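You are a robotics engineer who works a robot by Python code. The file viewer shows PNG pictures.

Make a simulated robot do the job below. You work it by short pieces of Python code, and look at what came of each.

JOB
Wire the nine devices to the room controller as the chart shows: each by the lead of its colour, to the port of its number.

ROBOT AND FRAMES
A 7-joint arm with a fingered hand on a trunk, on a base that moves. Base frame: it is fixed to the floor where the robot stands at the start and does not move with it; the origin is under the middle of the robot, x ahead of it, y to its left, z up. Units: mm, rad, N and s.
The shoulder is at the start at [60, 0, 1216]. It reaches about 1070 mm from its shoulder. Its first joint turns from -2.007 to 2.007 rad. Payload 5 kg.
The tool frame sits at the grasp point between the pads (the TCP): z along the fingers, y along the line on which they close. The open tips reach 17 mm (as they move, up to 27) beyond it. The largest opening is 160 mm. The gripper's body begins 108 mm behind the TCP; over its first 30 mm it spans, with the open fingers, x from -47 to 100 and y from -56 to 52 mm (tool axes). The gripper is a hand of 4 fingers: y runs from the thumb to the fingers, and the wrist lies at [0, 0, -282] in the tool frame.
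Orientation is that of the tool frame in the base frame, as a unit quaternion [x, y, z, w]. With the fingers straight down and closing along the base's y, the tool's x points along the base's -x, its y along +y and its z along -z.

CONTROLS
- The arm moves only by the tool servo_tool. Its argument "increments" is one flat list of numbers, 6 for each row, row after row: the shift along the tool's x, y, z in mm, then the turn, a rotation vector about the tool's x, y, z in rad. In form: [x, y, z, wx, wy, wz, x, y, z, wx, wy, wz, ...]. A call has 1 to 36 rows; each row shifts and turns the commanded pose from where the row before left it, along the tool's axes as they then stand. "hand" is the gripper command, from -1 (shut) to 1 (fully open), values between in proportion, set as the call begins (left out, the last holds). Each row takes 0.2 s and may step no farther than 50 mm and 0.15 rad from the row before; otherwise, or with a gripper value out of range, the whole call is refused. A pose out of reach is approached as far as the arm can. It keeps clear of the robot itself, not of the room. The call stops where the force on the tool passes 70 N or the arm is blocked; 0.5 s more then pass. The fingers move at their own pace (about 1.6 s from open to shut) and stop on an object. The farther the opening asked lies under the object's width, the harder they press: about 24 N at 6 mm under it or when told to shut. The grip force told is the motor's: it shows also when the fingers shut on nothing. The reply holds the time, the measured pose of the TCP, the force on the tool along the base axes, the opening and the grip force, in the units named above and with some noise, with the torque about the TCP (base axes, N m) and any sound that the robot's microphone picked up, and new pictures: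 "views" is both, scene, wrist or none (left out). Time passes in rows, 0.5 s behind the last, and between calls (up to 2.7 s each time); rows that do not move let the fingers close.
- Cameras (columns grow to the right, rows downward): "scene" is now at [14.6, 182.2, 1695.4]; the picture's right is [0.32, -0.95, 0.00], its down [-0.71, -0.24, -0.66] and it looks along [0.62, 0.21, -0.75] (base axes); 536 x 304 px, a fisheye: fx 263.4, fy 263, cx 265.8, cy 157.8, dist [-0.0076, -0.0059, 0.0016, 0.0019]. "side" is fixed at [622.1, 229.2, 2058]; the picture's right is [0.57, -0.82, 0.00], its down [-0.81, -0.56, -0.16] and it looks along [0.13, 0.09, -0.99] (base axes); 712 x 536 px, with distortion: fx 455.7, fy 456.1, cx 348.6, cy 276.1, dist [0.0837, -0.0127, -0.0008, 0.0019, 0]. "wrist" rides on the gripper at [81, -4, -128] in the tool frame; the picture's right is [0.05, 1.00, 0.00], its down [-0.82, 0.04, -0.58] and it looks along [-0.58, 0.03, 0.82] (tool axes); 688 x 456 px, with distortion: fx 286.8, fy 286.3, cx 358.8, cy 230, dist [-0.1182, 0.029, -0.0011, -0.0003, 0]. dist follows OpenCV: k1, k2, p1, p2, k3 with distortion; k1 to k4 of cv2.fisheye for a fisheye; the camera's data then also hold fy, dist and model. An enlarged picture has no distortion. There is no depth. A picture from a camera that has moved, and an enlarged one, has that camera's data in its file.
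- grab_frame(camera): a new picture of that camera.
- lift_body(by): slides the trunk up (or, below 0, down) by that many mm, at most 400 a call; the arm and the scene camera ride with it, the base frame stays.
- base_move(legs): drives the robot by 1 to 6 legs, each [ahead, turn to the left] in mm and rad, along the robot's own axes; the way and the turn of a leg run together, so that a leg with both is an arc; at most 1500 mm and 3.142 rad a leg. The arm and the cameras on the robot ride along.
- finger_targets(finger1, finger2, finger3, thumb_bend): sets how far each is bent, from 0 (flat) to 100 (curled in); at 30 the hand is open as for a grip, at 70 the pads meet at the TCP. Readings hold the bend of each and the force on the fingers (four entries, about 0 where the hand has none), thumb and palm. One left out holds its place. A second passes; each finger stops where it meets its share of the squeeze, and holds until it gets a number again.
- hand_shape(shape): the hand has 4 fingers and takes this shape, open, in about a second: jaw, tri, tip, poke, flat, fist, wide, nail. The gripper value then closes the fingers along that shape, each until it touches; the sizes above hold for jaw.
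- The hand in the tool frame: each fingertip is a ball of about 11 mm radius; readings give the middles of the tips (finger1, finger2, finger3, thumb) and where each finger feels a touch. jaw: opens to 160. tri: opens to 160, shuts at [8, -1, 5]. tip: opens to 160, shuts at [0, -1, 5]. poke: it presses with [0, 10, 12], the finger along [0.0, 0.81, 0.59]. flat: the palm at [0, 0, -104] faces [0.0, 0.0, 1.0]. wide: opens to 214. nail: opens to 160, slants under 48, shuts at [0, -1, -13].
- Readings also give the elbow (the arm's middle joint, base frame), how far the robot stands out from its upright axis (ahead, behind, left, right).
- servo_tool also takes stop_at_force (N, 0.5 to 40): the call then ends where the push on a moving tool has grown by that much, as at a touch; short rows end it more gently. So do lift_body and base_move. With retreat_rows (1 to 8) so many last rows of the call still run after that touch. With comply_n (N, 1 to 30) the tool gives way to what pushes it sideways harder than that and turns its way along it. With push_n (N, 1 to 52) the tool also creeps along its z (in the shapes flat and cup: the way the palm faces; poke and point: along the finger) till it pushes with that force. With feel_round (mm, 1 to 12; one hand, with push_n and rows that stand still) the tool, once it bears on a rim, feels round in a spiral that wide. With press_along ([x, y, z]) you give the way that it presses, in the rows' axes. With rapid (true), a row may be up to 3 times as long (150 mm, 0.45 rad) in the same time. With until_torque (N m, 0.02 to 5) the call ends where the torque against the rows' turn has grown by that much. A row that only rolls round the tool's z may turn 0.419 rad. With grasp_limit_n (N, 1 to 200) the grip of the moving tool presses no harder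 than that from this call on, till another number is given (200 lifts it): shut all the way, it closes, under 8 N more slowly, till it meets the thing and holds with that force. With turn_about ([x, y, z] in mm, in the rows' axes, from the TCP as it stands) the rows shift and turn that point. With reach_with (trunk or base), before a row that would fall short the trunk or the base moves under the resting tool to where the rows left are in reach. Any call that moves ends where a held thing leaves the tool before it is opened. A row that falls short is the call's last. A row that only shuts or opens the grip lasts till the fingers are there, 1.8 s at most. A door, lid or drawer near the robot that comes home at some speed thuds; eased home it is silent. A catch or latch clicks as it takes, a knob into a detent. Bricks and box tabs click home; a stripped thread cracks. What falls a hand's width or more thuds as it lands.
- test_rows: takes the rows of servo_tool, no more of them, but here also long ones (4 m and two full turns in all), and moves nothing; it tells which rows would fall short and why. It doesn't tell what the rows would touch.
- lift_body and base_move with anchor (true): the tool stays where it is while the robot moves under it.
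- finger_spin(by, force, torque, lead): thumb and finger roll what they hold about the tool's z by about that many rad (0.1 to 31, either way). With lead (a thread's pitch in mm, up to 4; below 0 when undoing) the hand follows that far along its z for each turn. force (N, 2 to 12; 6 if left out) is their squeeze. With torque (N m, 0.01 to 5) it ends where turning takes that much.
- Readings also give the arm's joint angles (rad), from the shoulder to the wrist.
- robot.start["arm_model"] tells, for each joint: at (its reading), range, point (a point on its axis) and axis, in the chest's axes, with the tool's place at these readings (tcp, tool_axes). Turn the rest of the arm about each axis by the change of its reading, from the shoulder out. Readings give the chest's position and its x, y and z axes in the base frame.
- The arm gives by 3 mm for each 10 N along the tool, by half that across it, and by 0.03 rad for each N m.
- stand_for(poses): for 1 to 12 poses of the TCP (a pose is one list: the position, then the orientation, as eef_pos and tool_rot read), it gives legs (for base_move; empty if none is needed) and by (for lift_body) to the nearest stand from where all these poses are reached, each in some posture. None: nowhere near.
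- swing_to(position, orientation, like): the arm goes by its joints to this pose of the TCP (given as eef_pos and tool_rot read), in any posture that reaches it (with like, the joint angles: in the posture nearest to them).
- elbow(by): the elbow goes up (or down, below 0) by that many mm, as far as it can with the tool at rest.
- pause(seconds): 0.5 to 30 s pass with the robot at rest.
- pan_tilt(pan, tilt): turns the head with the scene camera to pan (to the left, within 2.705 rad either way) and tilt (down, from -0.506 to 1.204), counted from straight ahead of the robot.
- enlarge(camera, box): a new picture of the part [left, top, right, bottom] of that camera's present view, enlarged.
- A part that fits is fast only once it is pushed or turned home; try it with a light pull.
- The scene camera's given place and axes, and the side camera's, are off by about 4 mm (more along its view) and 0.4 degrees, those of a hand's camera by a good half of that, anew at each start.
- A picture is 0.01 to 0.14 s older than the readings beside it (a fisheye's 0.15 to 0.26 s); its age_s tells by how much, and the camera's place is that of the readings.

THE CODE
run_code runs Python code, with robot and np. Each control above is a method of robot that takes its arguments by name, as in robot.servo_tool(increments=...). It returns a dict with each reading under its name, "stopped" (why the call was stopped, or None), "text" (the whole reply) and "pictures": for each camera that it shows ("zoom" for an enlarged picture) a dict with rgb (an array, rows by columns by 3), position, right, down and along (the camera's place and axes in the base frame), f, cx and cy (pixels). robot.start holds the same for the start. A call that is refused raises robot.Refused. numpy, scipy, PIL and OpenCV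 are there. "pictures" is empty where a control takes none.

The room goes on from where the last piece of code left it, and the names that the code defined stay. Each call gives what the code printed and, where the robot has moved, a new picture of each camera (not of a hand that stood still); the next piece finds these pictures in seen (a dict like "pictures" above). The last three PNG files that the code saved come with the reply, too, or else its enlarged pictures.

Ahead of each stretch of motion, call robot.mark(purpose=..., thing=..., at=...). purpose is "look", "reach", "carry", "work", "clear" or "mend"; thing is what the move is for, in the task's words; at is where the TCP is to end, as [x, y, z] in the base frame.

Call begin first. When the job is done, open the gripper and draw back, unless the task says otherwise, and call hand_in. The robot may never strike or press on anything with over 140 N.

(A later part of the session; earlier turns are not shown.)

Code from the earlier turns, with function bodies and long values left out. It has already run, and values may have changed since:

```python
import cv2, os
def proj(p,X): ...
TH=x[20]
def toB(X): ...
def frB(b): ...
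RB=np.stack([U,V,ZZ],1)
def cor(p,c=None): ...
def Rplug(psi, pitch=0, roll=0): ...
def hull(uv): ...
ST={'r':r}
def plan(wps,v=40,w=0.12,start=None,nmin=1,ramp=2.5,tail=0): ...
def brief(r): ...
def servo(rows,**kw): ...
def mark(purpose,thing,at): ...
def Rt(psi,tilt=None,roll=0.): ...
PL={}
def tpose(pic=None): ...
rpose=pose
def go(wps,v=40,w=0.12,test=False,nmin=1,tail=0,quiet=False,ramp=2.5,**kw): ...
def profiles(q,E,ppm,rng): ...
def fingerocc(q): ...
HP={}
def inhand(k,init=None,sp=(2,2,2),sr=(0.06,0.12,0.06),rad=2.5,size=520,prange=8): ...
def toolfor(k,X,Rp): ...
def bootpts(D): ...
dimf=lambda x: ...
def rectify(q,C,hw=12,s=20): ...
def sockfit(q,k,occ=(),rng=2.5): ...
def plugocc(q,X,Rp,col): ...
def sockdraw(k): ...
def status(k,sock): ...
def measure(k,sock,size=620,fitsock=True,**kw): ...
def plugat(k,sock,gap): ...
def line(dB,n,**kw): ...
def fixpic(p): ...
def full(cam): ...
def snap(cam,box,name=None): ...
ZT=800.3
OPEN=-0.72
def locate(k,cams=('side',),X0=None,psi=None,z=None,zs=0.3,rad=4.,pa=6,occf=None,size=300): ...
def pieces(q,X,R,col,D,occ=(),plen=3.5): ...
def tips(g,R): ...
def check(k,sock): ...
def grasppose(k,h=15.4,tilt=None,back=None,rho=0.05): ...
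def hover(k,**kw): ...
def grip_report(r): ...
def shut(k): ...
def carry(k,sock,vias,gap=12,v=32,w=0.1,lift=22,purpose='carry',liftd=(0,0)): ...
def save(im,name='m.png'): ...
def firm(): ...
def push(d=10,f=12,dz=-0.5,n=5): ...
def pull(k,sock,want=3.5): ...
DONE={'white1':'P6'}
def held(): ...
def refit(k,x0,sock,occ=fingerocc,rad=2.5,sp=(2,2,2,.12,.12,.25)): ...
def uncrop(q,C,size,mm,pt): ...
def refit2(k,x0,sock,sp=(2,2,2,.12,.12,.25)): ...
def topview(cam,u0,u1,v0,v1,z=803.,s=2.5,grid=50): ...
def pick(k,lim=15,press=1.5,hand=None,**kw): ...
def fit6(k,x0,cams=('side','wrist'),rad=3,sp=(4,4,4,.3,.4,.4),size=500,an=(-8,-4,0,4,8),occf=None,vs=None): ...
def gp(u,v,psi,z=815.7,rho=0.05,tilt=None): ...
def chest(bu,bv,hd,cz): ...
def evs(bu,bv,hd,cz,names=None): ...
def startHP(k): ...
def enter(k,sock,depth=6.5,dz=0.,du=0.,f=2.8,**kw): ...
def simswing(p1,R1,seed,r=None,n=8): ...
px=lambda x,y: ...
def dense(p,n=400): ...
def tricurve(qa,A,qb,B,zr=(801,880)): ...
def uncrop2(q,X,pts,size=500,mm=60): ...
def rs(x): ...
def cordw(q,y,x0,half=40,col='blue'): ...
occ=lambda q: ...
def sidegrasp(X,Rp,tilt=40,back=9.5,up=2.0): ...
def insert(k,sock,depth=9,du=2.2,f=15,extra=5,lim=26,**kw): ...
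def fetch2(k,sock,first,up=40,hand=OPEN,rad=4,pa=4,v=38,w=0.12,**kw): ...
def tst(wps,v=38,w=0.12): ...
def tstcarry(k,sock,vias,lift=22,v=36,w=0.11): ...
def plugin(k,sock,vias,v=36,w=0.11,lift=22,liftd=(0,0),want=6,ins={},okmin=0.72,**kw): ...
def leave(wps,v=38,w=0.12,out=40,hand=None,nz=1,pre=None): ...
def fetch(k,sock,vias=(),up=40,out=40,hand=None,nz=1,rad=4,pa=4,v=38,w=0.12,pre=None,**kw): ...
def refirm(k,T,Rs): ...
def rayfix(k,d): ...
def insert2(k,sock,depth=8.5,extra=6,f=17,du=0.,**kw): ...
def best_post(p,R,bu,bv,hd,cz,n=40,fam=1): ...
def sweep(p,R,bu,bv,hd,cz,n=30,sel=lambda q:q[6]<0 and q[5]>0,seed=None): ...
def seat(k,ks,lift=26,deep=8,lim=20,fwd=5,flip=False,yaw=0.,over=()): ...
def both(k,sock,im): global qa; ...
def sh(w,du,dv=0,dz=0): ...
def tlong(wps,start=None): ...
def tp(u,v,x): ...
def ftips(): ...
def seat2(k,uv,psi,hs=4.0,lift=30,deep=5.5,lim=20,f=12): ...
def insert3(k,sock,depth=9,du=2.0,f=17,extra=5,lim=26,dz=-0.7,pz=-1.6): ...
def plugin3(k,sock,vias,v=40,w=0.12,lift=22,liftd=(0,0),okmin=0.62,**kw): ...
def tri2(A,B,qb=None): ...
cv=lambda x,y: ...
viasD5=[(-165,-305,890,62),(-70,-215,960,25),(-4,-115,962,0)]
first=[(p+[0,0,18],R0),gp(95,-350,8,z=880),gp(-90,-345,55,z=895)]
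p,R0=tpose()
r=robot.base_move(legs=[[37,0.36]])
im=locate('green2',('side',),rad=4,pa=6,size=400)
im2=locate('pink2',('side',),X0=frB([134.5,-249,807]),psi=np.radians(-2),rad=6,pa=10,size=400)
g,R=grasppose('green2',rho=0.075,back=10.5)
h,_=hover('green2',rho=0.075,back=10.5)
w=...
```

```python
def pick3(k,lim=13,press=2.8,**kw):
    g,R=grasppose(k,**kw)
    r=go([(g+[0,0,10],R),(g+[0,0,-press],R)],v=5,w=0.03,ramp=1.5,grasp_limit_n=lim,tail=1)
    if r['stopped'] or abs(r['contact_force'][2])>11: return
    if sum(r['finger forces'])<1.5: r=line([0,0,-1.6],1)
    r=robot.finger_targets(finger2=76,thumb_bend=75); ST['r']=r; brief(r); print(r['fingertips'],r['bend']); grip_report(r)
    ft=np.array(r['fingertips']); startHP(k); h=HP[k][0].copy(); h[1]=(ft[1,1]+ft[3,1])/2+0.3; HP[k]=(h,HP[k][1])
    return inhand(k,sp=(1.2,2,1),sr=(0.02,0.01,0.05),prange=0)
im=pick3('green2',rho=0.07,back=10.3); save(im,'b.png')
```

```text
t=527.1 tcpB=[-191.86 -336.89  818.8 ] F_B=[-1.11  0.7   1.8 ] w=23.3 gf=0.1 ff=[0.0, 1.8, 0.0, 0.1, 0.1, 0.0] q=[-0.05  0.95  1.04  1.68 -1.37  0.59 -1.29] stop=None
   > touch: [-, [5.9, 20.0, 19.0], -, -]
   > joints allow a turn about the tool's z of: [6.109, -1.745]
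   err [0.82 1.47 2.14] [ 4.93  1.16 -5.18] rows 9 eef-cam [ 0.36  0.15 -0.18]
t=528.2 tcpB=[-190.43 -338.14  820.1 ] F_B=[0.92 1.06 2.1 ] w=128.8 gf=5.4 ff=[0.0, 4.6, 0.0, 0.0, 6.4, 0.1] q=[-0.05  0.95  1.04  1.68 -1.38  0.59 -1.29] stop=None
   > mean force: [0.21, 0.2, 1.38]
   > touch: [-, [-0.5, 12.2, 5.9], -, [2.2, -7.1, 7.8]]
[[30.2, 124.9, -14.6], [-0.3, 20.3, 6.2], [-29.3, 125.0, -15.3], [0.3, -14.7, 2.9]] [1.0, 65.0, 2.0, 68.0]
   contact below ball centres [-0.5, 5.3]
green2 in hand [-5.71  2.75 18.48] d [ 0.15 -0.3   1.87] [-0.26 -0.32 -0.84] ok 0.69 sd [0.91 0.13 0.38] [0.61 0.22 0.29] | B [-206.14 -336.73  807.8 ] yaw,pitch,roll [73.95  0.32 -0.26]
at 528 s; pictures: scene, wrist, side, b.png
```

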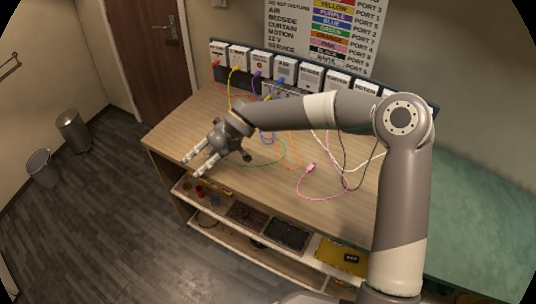

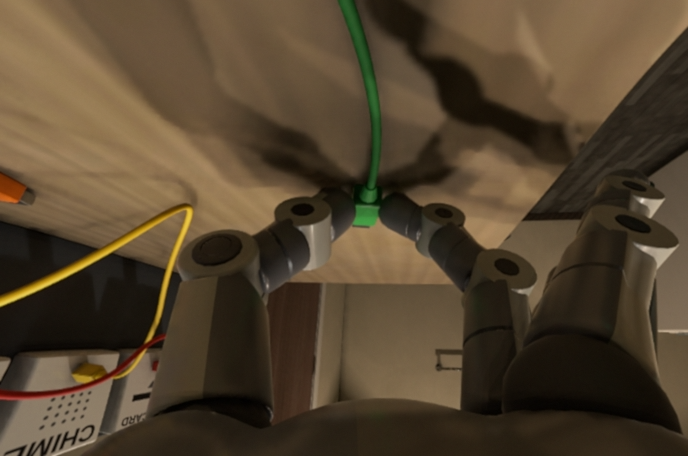

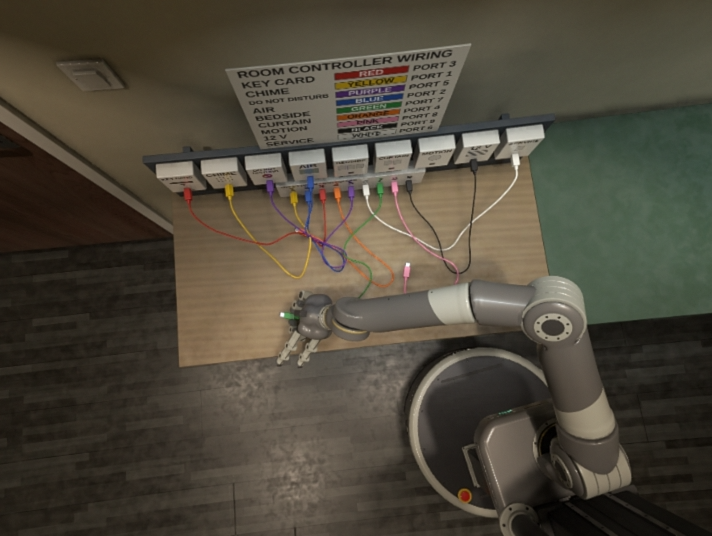

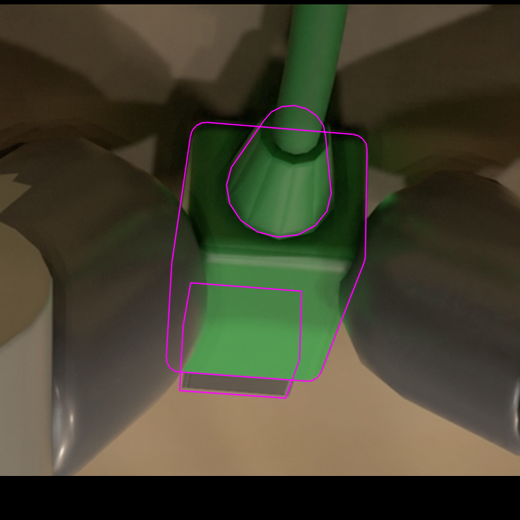

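```python
viasD5=[(-175,-315,880,64),(-72,-222,958,26),(-4,-110,958,0)]
print(plugin3('green2','D5',viasD5,v=46,w=0.135,lift=20,okmin=0.6))
```

```text
t=531.4 tcpB=[  1.3  -56.82 953.9 ] F_B=[0.87 0.7  0.1 ] w=128.8 gf=5.1 ff=[0.1, 4.8, 0.1, 0.0, 4.7, 0.0] q=[-0.12  0.8   0.71  1.2  -1.4   1.19 -0.74] stop=None
   > touch: [-, [0.9, 11.4, 5.8], -, [1.2, -3.8, 6.1]]
   > joints allow a turn about the tool's z of: [3.84, -2.269]
   err [-2.04 -0.03 -2.89] [-4.85  0.88  1.36] rows 15 eef-cam [ 0.14 -0.43  0.24]
[[30.2, 124.9, -14.6], [-0.3, 20.3, 6.2], [-29.3, 125.0, -15.3], [0.3, -14.7, 2.9]]
   contact below ball centres [0.2, 3.3]
green2 in hand [-6.05  2.84 19.36] d [ 0.77  0.11 -0.54] [ 0.77 -0.86 -0.47] ok 0.86 sd [0.5  0.08 0.24] [0.44 0.19 0.25] | B [ -2.2  -40.71 940.92] yaw,pitch,roll [-0.4   0.58  0.83]
   socket offset [-0.05 -0.25] 0.76 0.82
   nose tip vs socket (u,v,z) [ -1.93 -11.33  -3.97]
t=533.4 tcpB=[  3.84 -34.53 958.  ] F_B=[-0.09 -2.7   0.5 ] w=128.7 gf=5.3 ff=[0.0, 5.3, 0.1, 0.1, 5.0, 0.0] q=[-0.13  0.84  0.7   1.11 -1.38  1.22 -0.84] stop=None
   > touch: [-, [0.0, 12.0, 5.8], -, [1.5, -3.4, 6.2]]
   > joints allow a turn about the tool's z of: [3.84, -2.094]
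   err [0.55 1.23 0.25] [-1.85  7.58  6.67] rows 8 eef-cam [0.08 0.16 0.32]
   contact below ball centres [-0.4, 3.7]
   tip by arm [ 0.21 10.34 -0.16]
t=534.2 tcpB=[  4.23 -33.93 957.  ] F_B=[ 1.44 -2.31 -0.1 ] w=126.4 gf=12.5 ff=[0.0, 11.6, 0.0, 0.0, 12.6, 0.0] q=[-0.13  0.84  0.7   1.11 -1.38  1.22 -0.84] stop=None
   > mean force: [-1.52, -2.52, 0.44]
   > touch: [-, [0.9, 14.5, 5.9], -, [0.6, -1.1, 5.9]]
   contact below ball centres [-0.9, 4.6]
t=535.5 tcpB=[  3.62 -32.35 957.1 ] F_B=[  1.74 -13.7    1.3 ] w=126.4 gf=12.7 ff=[0.1, 11.9, 0.1, 0.0, 14.4, 0.0] q=[-0.13  0.85  0.7   1.09 -1.37  1.23 -0.86] stop=None
   > touch: [-, [1.5, 14.7, 6.9], -, [1.0, -0.8, 6.2]]
   > joints allow a turn about the tool's z of: [3.84, -2.094]
   contact below ball centres [1.0, 3.2]
[[29.6, 126.3, -15.1], [0.6, 23.3, 6.1], [-29.1, 128.0, -19.1], [0.1, -10.3, 3.2]]
green2 in hand [-5.32  5.38 18.16] d [-1.41  2.48  0.53] [ 1.51 -0.28 -3.29] ok 0.68 sd [0.49 0.08 0.24] [0.73 0.29 0.31] | B [ -2.19 -18.36 944.52] yaw,pitch,roll [-2.91 -0.13  1.91]
   nose tip vs socket (u,v,z) [-0.65 10.98 -0.72]
False
at 536 s; pictures: scene, wrist, side, a.png, m.png
```

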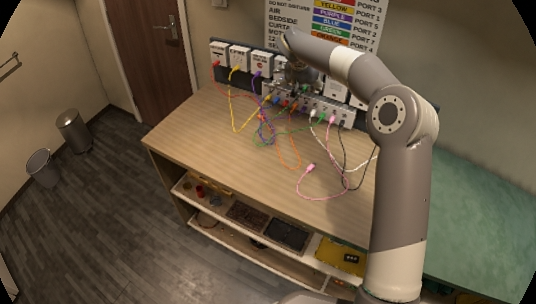

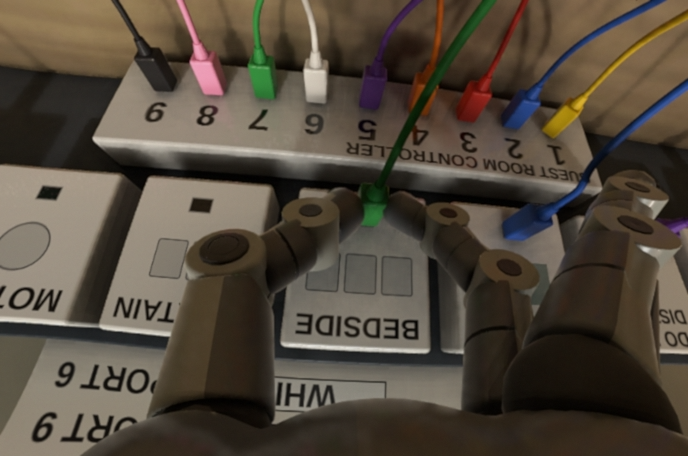

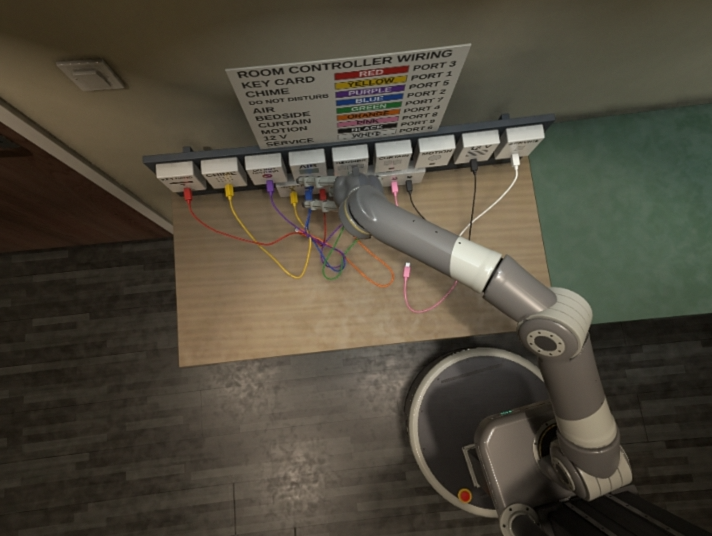

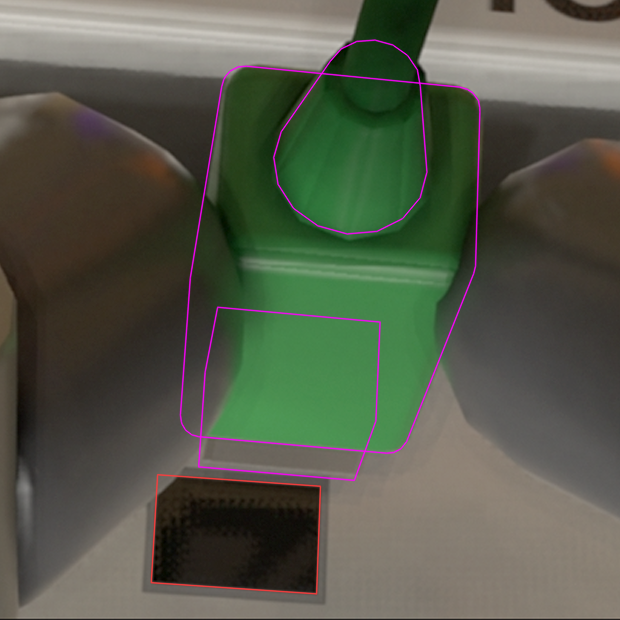

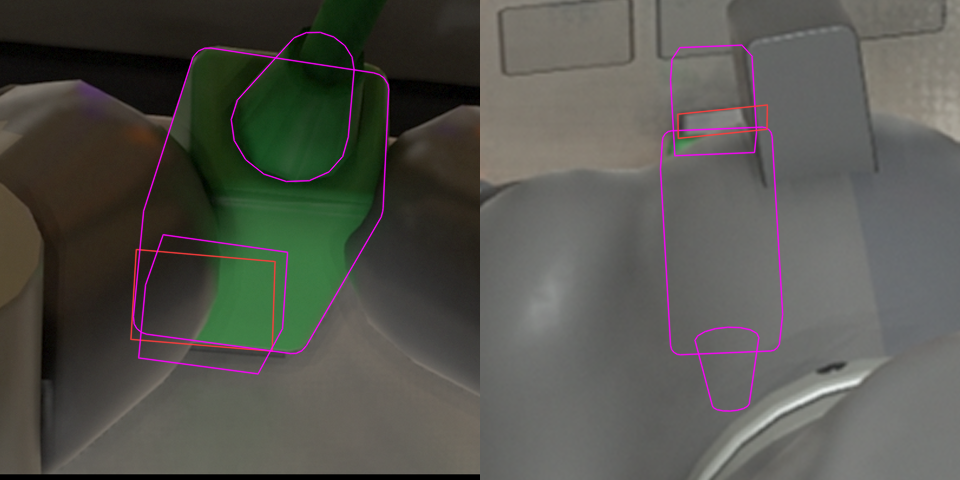

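```python
r=line([3.6,2.0,0.0],4,stop_at_force=8); grip_report(r); print(r['fingertips'])
if 'heard' in r['text']: print(pull('green2','D5',want=5)); DONE['green2']='D5'
save(check('green2','D5'))
```

```text
t=536.7 tcpB=[  8.07 -28.14 956.8 ] F_B=[-2.   -7.94  1.2 ] w=125.7 gf=12.6 ff=[0.0, 13.8, 0.0, 0.0, 11.5, 0.0] q=[-0.13  0.85  0.69  1.09 -1.38  1.22 -0.85] stop=None
   > touch: [-, [0.1, 15.8, 5.7], -, [0.9, 0.5, 4.8]]
   > joints allow a turn about the tool's z of: [3.84, -2.094]
   > heard: snap
   contact below ball centres [-0.8, 3.2]
[[29.6, 126.3, -15.1], [0.6, 23.3, 6.1], [-29.1, 128.0, -19.1], [-0.2, -9.3, 2.0]]
t=537.8 tcpB=[  6.94 -30.2  957.3 ] F_B=[-2.06  0.07  2.2 ] w=125.7 gf=11.9 ff=[0.0, 13.4, 0.1, 0.1, 9.8, 0.0] q=[-0.13  0.84  0.69  1.11 -1.38  1.21 -0.84] stop=None
   > mean force: [-1.09, 2.89, 1.49]
   > touch: [-, [0.0, 15.8, 5.9], -, [1.4, -0.7, 5.4]]
   > joints allow a turn about the tool's z of: [3.84, -2.094]
   PULL 1.1 N, moved -2.1
False
green2 in hand [-5.18  6.64 17.27] d [-0.74  1.22  0.59] [-1.63 -1.44  3.66] ok 0.76 sd [0.49 0.11 0.24] [0.59 0.28 0.26] | B [ -0.33 -16.39 945.38] yaw,pitch,roll [0.45 2.13 0.27]
   nose tip vs socket (u,v,z) [-0.48 12.97  1.28]
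at 538 s; pictures: scene, wrist, side, m.png
```

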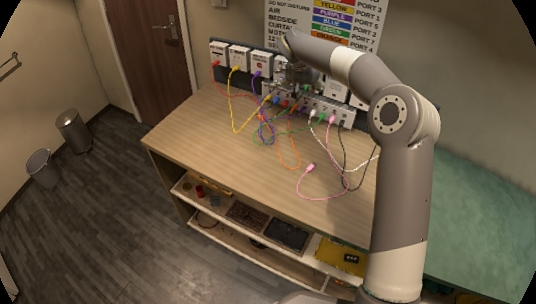

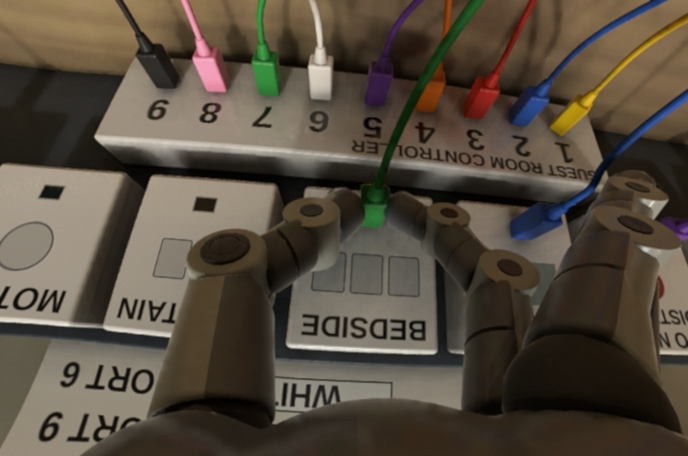

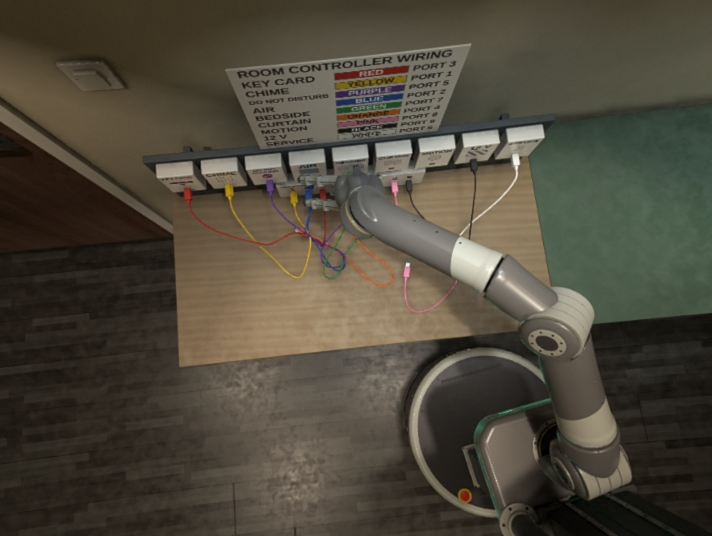

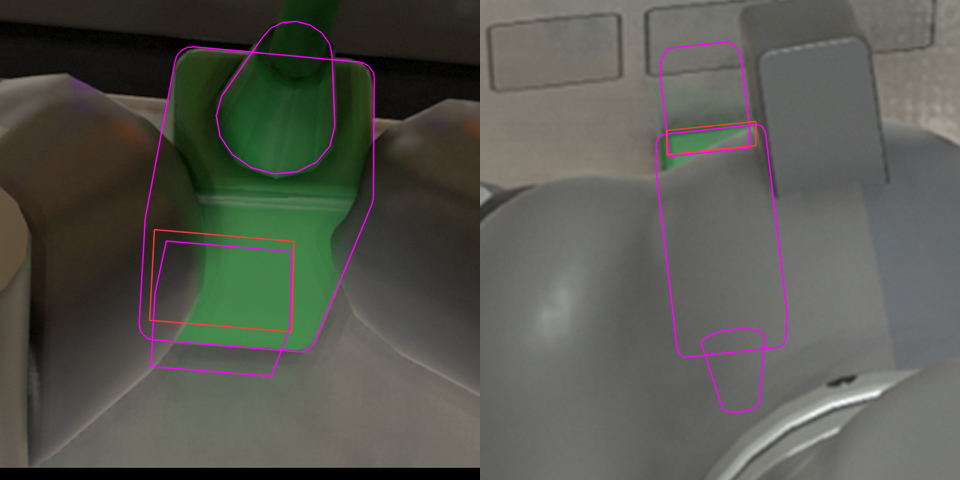

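```python
print(pull('green2','D5',want=5.5)); save(check('green2','D5'),'b.png')
save(topview('side',-250,250,-420,-20,s=2.2),'a.png')
s=snap('scene',[225,90,345,210]); save(np.clip(255*(s['rgb']/255.)**0.8,0,255).astype(np.uint8),'c.png')
```

```text
t=538.9 tcpB=[  7.45 -31.3  956.1 ] F_B=[-2.98  4.04  1.4 ] w=125.1 gf=11.1 ff=[0.0, 12.6, 0.0, 0.1, 9.4, 0.0] q=[-0.13  0.84  0.69  1.12 -1.38  1.21 -0.83] stop=None
   > mean force: [1.25, 5.25, 0.95]
   > touch: [-, [0.2, 16.7, 7.3], -, [2.1, 0.7, 6.2]]
   > joints allow a turn about the tool's z of: [3.84, -2.094]
   PULL 4.4 N, moved -1.1
True
green2 in hand [-5.39  7.   17.34] d [0.2  0.38 0.04] [ 0.4  -0.91  0.85] ok 0.75 sd [0.51 0.09 0.26] [0.52 0.25 0.26] | B [  0.31 -17.31 944.59] yaw,pitch,roll [1.15 3.12 0.54]
   nose tip vs socket (u,v,z) [-0.21 12.02  1.  ]
at 539 s; pictures: scene, wrist, side, b.png, a.png, c.png
```

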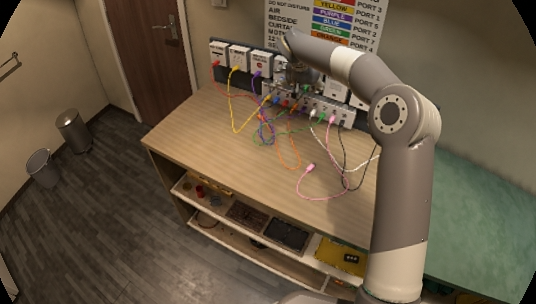

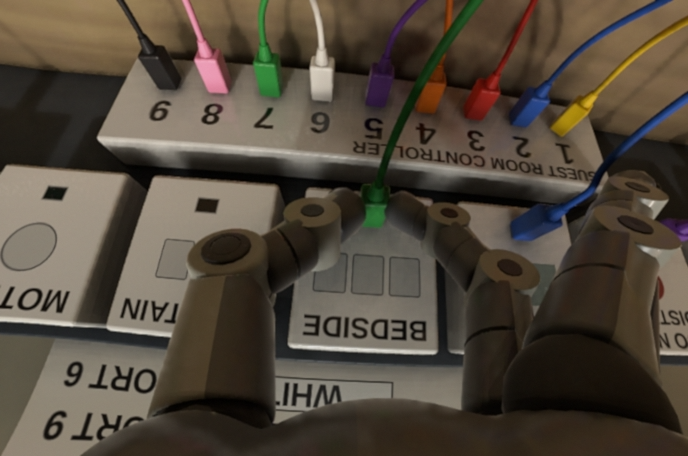

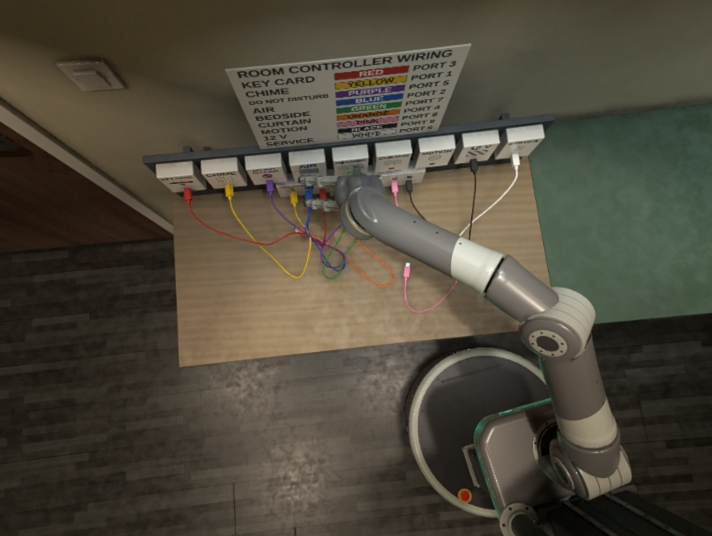

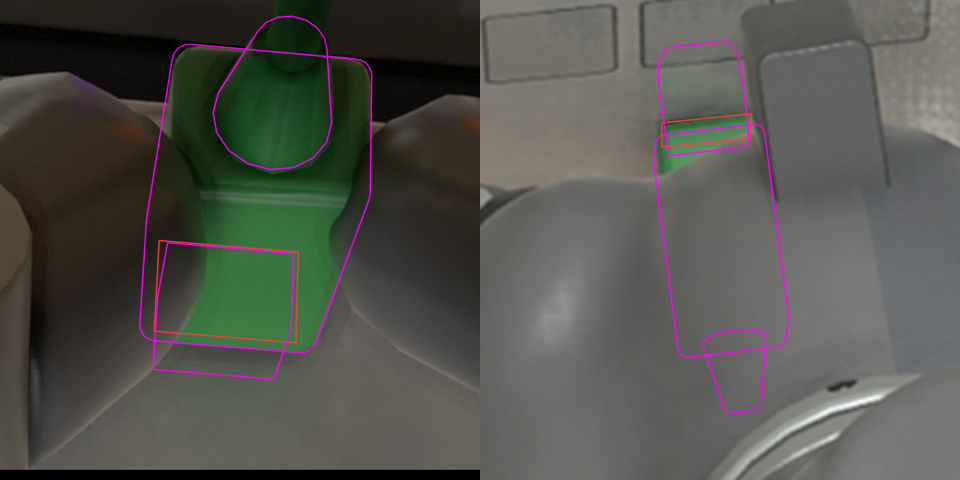

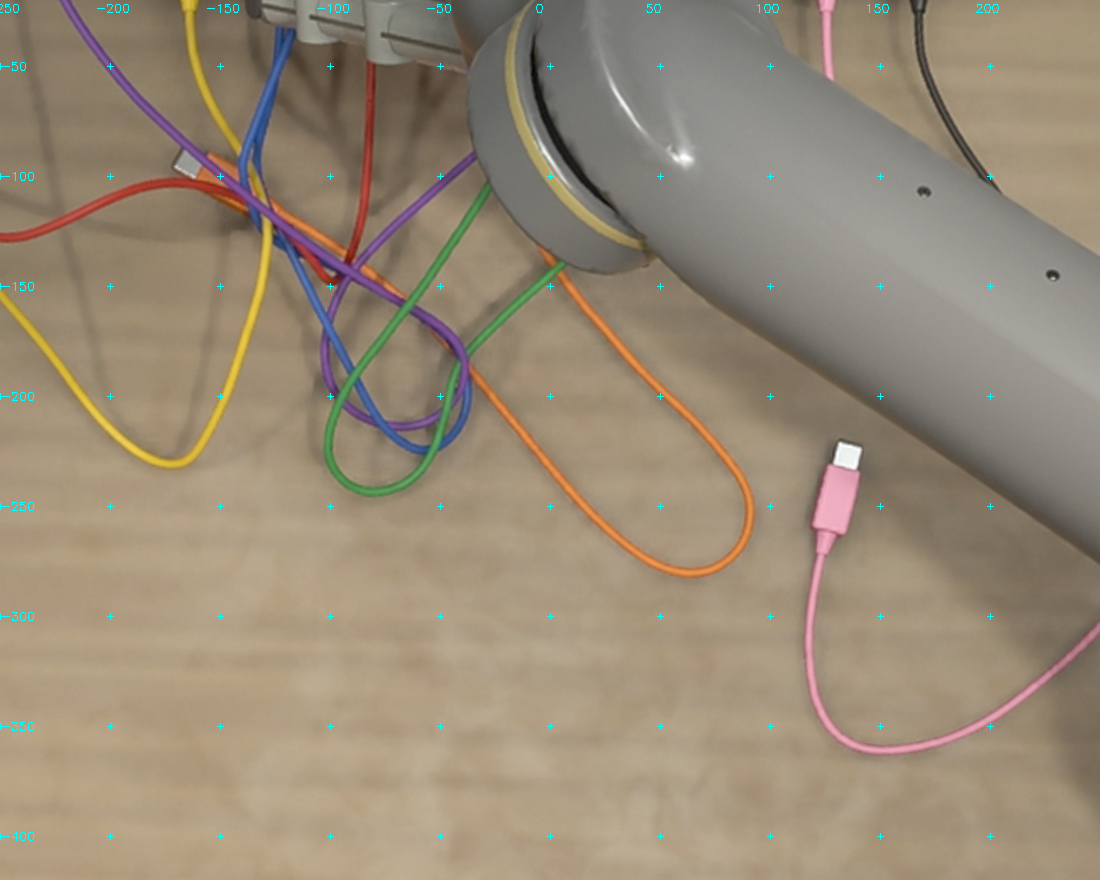

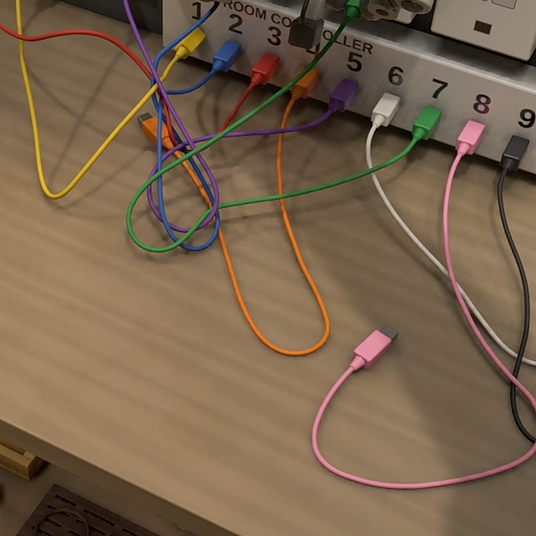

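```python
def vp(u,v,z,psi,tilt,roll=0.): return frB([u,v,z]),Rt(np.radians(psi),np.radians(tilt),roll)
Rv=vp(0,0,0,-84,4,-0.03)[1]; print(RB.T@Rv)
w=[vp(35,-150,990,-18,30),vp(66,-255,955,-66,12),(frB([66,-279,885]),Rv),(frB([66,-279,850]),Rv)]
print(tlong([(rpose()[0]+[0,0,30],rpose()[1])]+w+[(frB([66,-279,821]),Rv),(frB([84,-430,821]),Rv)]))
for a in w: print(tips(*a))
mark('reach','orange lead, its loop, to draw the plug out',frB([66,-279,821.6]))
r=leave(w,v=38,w=0.13,out=38,hand=-0.6)
if r is not None:
    s=snap('wrist',[240,110,480,290]); qw=cor(s); im=np.clip(255*(s['rgb']/255.)**0.7,0,255).astype(np.uint8)
    for b in ([66,-280,802.3],[50,-278,802.3],[80,-275,802.3]):
        u,v=proj(qw,frB(b)); cv2.circle(im,(int(u),int(v)),4,(0,255,0),1)
    save(im,'a.png')
```

```text
[[-0.99 -0.11  0.07]
 [-0.1   0.99  0.04]
 [-0.07  0.03 -1.  ]]
(14, 'every row is in reach\nfingertips at the last pose, as now bent (base frame): [[789.0, 254.0, 840.0], [743.0, 158.0, 817.0], [834.0, 215.0, 847.0], [721.0, 134.0, 821.0]]')
{'f1': array([ -93.75, -143.37,  987.99]), 'f3': array([ -77.7 ,  -93.95, 1017.99]), 'cam': array([  -8.45, -283.72, 1033.53])}
{'f1': array([ -14.3 , -154.47,  963.43]), 'f3': array([  39.32, -130.6 ,  975.91]), 'cam': array([ -43.87, -303.92, 1039.85])}
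{'f1': array([  21.98, -158.95,  901.59]), 'f3': array([  81.5 , -152.69,  905.77]), 'cam': array([ -40.36, -293.44,  985.71])}
{'f1': array([  21.98, -158.95,  866.59]), 'f3': array([  81.5 , -152.69,  870.77]), 'cam': array([ -40.36, -293.44,  950.71])}
t=543.8 tcpB=[  68.11 -279.82  851.3 ] F_B=[-0.63  0.95 -0.7 ] w=31.9 gf=0.0 ff=[0.0, 0.1, 0.1, 0.1, 0.2, 0.0] q=[-0.03  0.64  0.71  1.64 -0.9   1.28  0.62] stop=None
   > joints allow a turn about the tool's z of: [2.618, -3.665]
   err [ 2.11 -0.82  1.3 ]
at 544 s; pictures: scene, wrist, side, a.png
```

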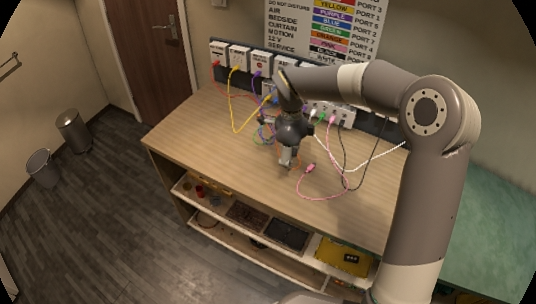

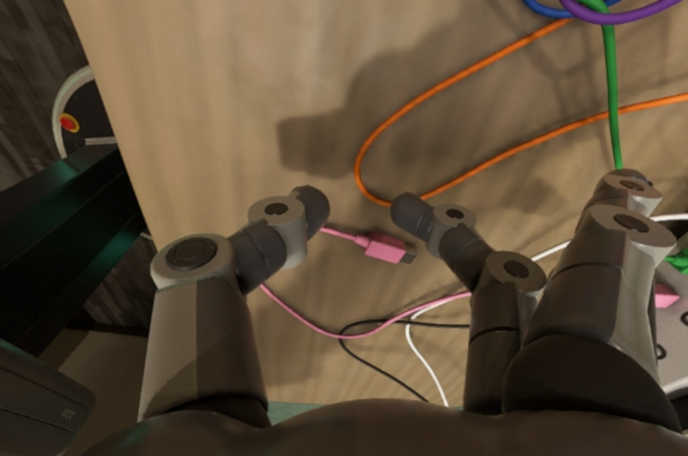

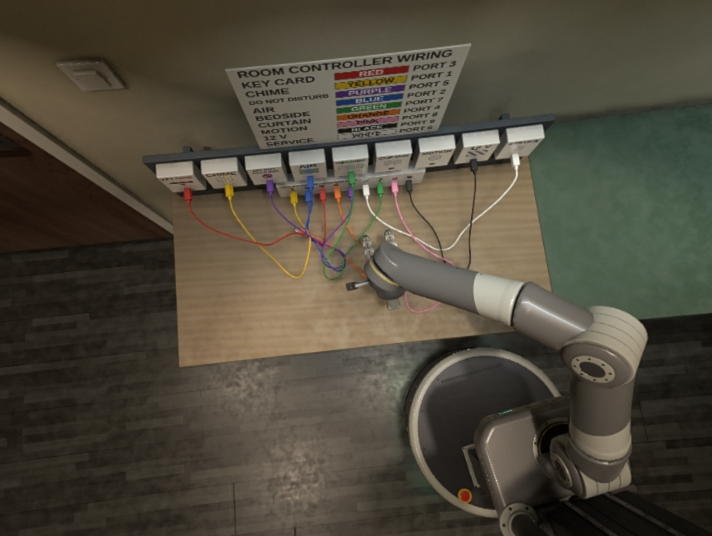

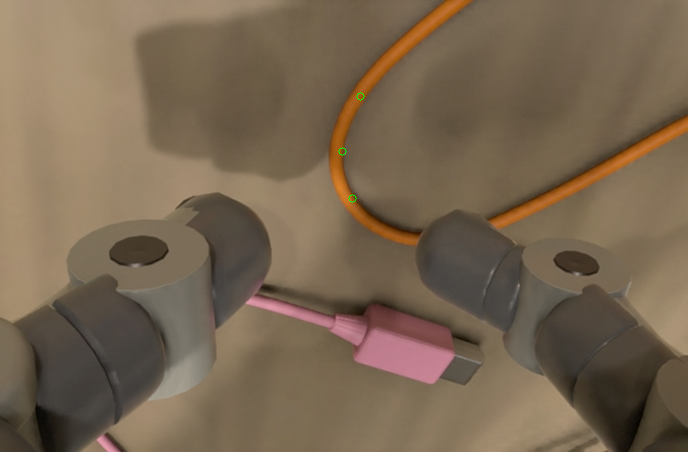

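```python
Rv=vp(0,0,0,-84,3,0.035)[1]; print((RB.T@Rv)[2])
r=go([(frB([66,-280,834]),Rv),(frB([66,-280,821.4]),Rv)],v=6,w=0.03,ramp=1.2,hand=-0.87,tail=1); print(r['fingertips'])
if not r['stopped'] and r['contact_force'][2]<8:
    mark('work','orange lead, draw its plug out by the loop',frB([84,-426,821]))
    p,R=rpose(); d=R.T@(RB@np.array([18,-146,0.]))/12
    r=servo([np.zeros(6)]*1+[np.r_[d,0,0,0]]*12,push_n=1.5,stop_at_force=8); brief(r)
save(topview('side',-250,250,-450,-50,s=2.2),'a.png')
```

```text
[-0.05 -0.03 -1.  ]
t=545.4 tcpB=[  67.43 -281.21  823.6 ] F_B=[0.27 0.16 0.  ] w=10.7 gf=0.1 ff=[0.0, 0.1, 0.1, 0.0, 0.0, 0.0] q=[-0.02  0.7   0.7   1.62 -0.87  1.26  0.61] stop=None
   > joints allow a turn about the tool's z of: [4.538, -3.665]
   err [ 1.35 -1.41  1.68] [ 4.5   2.53 -1.73] rows 7 eef-cam [0.08 0.2  0.52]
[[30.4, 124.0, -14.4], [0.3, 14.7, 5.6], [-29.9, 121.9, -11.7], [-0.2, -16.6, 3.3]]
t=552.0 tcpB=[  85.29 -426.83  818.4 ] F_B=[-0.07 -0.08  0.1 ] w=10.6 gf=0.0 ff=[0.0, 0.0, 0.0, 0.0, 0.0, 0.0] q=[-0.02  0.46  0.8   2.03 -0.72  1.03  0.86] stop=None
   > joints allow a turn about the tool's z of: [2.443, -4.189]
at 552 s; pictures: scene, wrist, side, a.png
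```

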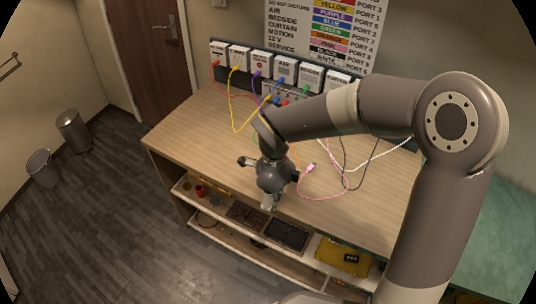

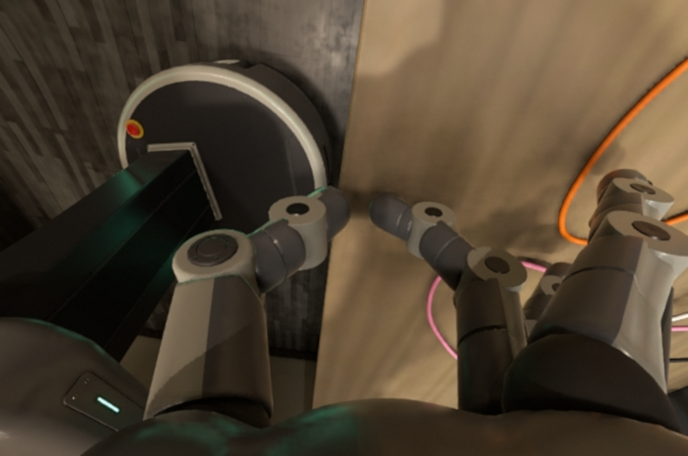

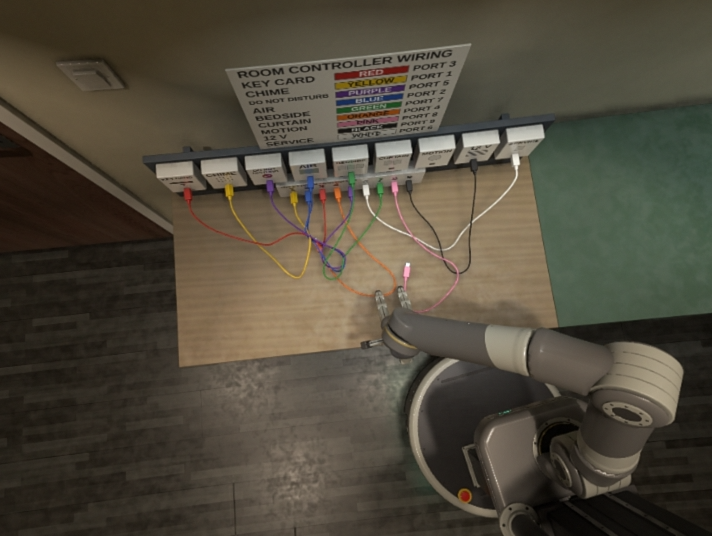

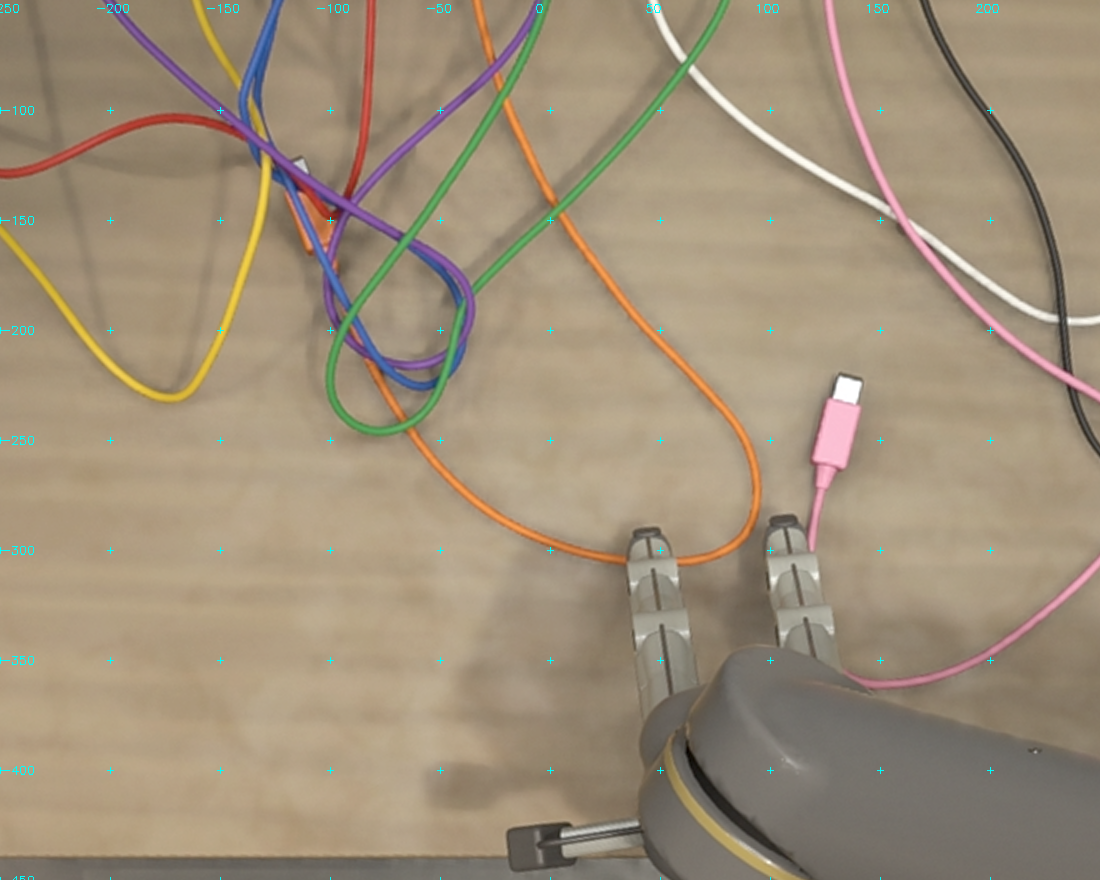

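```python
mark('mend','orange lead, draw its plug out by the loop',frB([72,-428,817]))
r=go([(frB([80,-410,838]),Rv),(frB([56,-312,838]),Rv),(frB([54,-306,821]),Rv)],v=22,w=0.03,ramp=1.5,tail=1)
r=line([0,0,-7],3,stop_at_force=2.0)
s=snap('wrist',[280,130,440,250]); save(np.clip(255*(s['rgb']/255.)**0.7,0,255).astype(np.uint8),'b.png')
if r['stopped'] and r['finger forces'][1]>0.5:
    p,R=rpose(); d=R.T@(RB@np.array([18,-122,0.]))/10
    r=servo([np.r_[d,0,0,0]]*10,push_n=2.0,stop_at_force=8); brief(r)
save(topview('side',-250,250,-450,-50,s=2.2),'a.png')
```

```text
t=554.1 tcpB=[  54.18 -306.67  822.2 ] F_B=[-0.24  0.34 -0.1 ] w=10.9 gf=0.1 ff=[0.1, 0.0, 0.0, 0.0, 0.0, 0.0] q=[-0.06  0.68  0.7   1.66 -0.85  1.25  0.65] stop=None
   > joints allow a turn about the tool's z of: [4.363, -3.84]
   err [ 0.34 -1.12  0.99] [-4.51 -4.43 -0.15] rows 9 eef-cam [-0.15  0.45  0.21]
t=555.3 tcpB=[  52.82 -306.41  819.9 ] F_B=[-0.05 -0.36  2.2 ] w=10.7 gf=0.0 ff=[0.0, 1.5, 0.0, 0.0, 0.0, 0.1] q=[-0.07  0.68  0.69  1.66 -0.85  1.24  0.66] stop=stopped in row 3: the force on the tool changed by as much as was asked; the commanded pose now lies on the row's line, as far along as the tool got
   > touch: [-, [6.3, 13.1, 18.4], -, -]
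   > joints allow a turn about the tool's z of: [4.363, -3.84]
   > stopped in row 3: the force on the tool changed by as much as was asked; the commanded pose now lies on the row's line, as far along as the tool got
t=559.5 tcpB=[  65.62 -393.98  820.2 ] F_B=[-0.57  0.1  -0.4 ] w=8.6 gf=0.0 ff=[0.0, 0.1, 0.0, 0.1, 0.0, 0.0] q=[-0.06  0.53  0.74  1.91 -0.76  1.1   0.81] stop=stopped in row 8: the force on the tool changed by as much as was asked; the commanded pose now lies on the row's line, as far along as the tool got
   > joints allow a turn about the tool's z of: [4.538, -4.014]
   > stopped in row 8: the force on the tool changed by as much as was asked; the commanded pose now lies on the row's line, as far along as the tool got
at 560 s; pictures: scene, wrist, side, b.png, a.png
```

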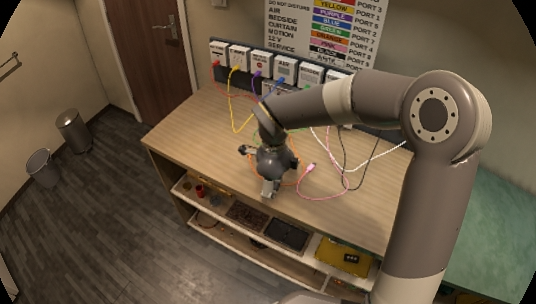

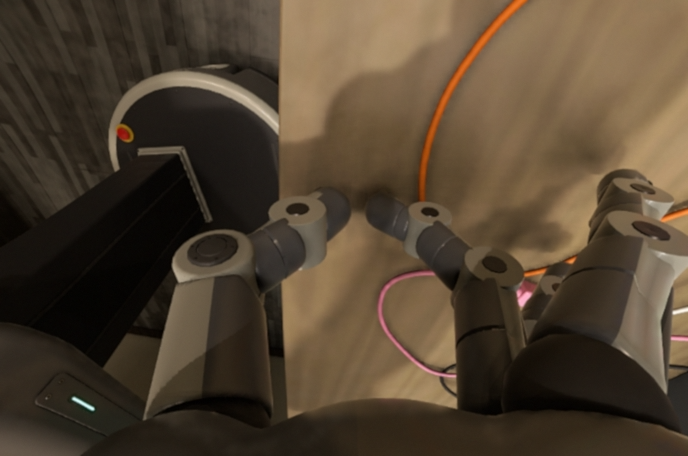

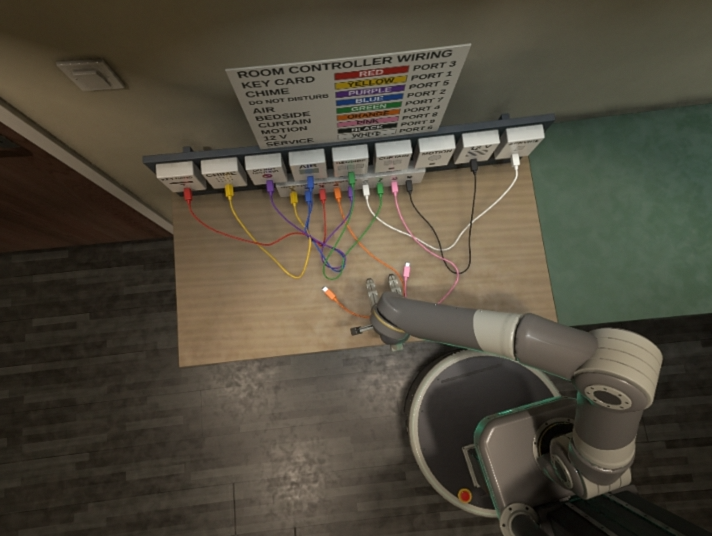

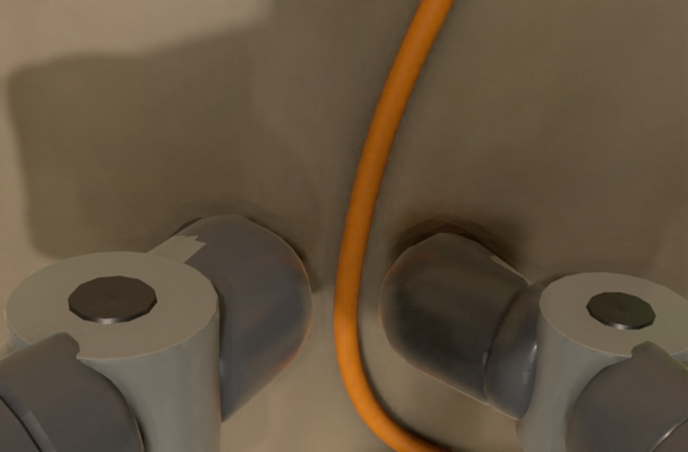

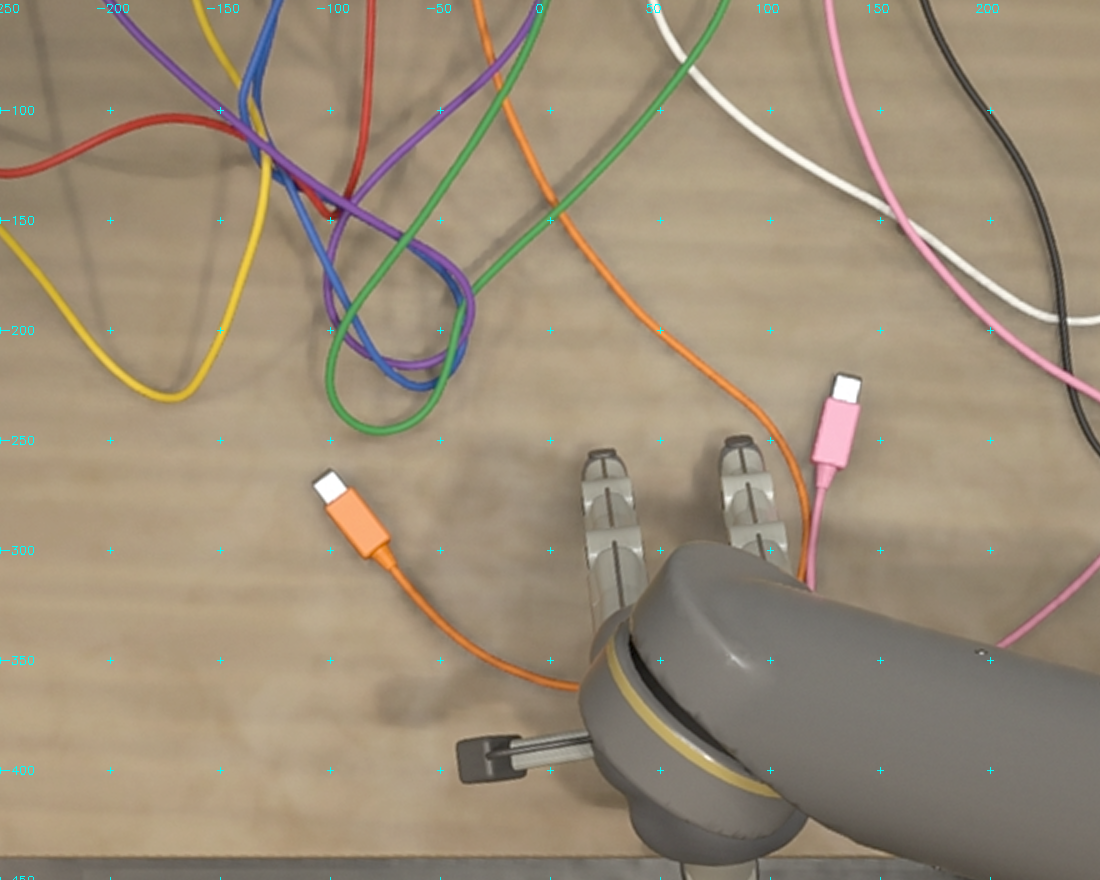

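```python
im=locate('orange2',('side',),X0=frB([-87,-288,807]),psi=np.radians(34),rad=5,pa=10,size=400); save(im,'b.png')
PL['orange2']=(np.r_[PL['orange2'][0][:2],ZT+6.7],PL['orange2'][1])
p,R0=tpose()
first=[(p+[0,0,26],R0),vp(30,-385,880,-48,14),vp(-40,-345,885,12,30)]
HP['orange2']=HP['green2'][0]*[1,0,1],HP['white1'][1]
g,R=grasppose('orange2',rho=0.07,back=10.3); h,_=hover('orange2',rho=0.07,back=10.3); print(tips(g,R))
viasD6=[(-62,-285,880,30),(40,-215,958,12),(102,-110,958,0)]
w=first+[(h+[0,0,24],R),(h,R),(g,R)]+[toolfor('orange2',frB(b[:3]),Rplug(np.radians(b[3]))) for b in viasD6]+[toolfor('orange2',plugat('orange2','D6',12),Rplug(0)),toolfor('orange2',plugat('orange2','D6',-45),Rplug(0))]
t=tlong(w); print(t)
if 'every row' in t[1]: print(fetch2('orange2','D6',first,up=24,hand=OPEN,rho=0.07,back=10.3,v=36,w=0.13)); print(ST['r']['fingertips'])
```

```text
orange2 [ -96.38 -289.09  806.99] 45.7 moved [-9.38 -1.09 -0.01] ok 0.65
{'f1': array([-146.72, -413.35,  813.03]), 'f3': array([-183.75, -380.5 ,  846.93]), 'cam': array([  18.21, -395.76,  852.23])}
(22, 'every row is in reach\nfingertips at the last pose, as now bent (base frame): [[960.0, 481.0, 953.0], [1060.0, 426.0, 953.0], [998.0, 516.0, 983.0], [1081.0, 402.0, 955.0]]')
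t=565.8 tcpB=[ -79.44 -306.61  843.8 ] F_B=[ 0.25 -0.48  0.  ] w=23.0 gf=0.1 ff=[0.0, 0.1, 0.0, 0.1, 0.1, 0.1] q=[-0.05  0.6   0.83  1.95 -1.51  0.52 -0.5 ] stop=None
   > joints allow a turn about the tool's z of: [5.76, -2.443]
   err [-0.8   1.26 -0.11] [ 1.11  2.07 -2.67] rows 23 eef-cam [ 0.08 -0.4   0.12]
orange2 [-100.59 -287.59  806.15] 46.2 moved [-4.21  1.5  -0.85] ok 0.91
True
[[30.4, 124.0, -14.4], [-0.5, 22.2, 5.9], [-30.0, 122.1, -13.1], [0.1, -23.6, 3.8]]
at 566 s; pictures: scene, wrist, side, b.png, m.png
```

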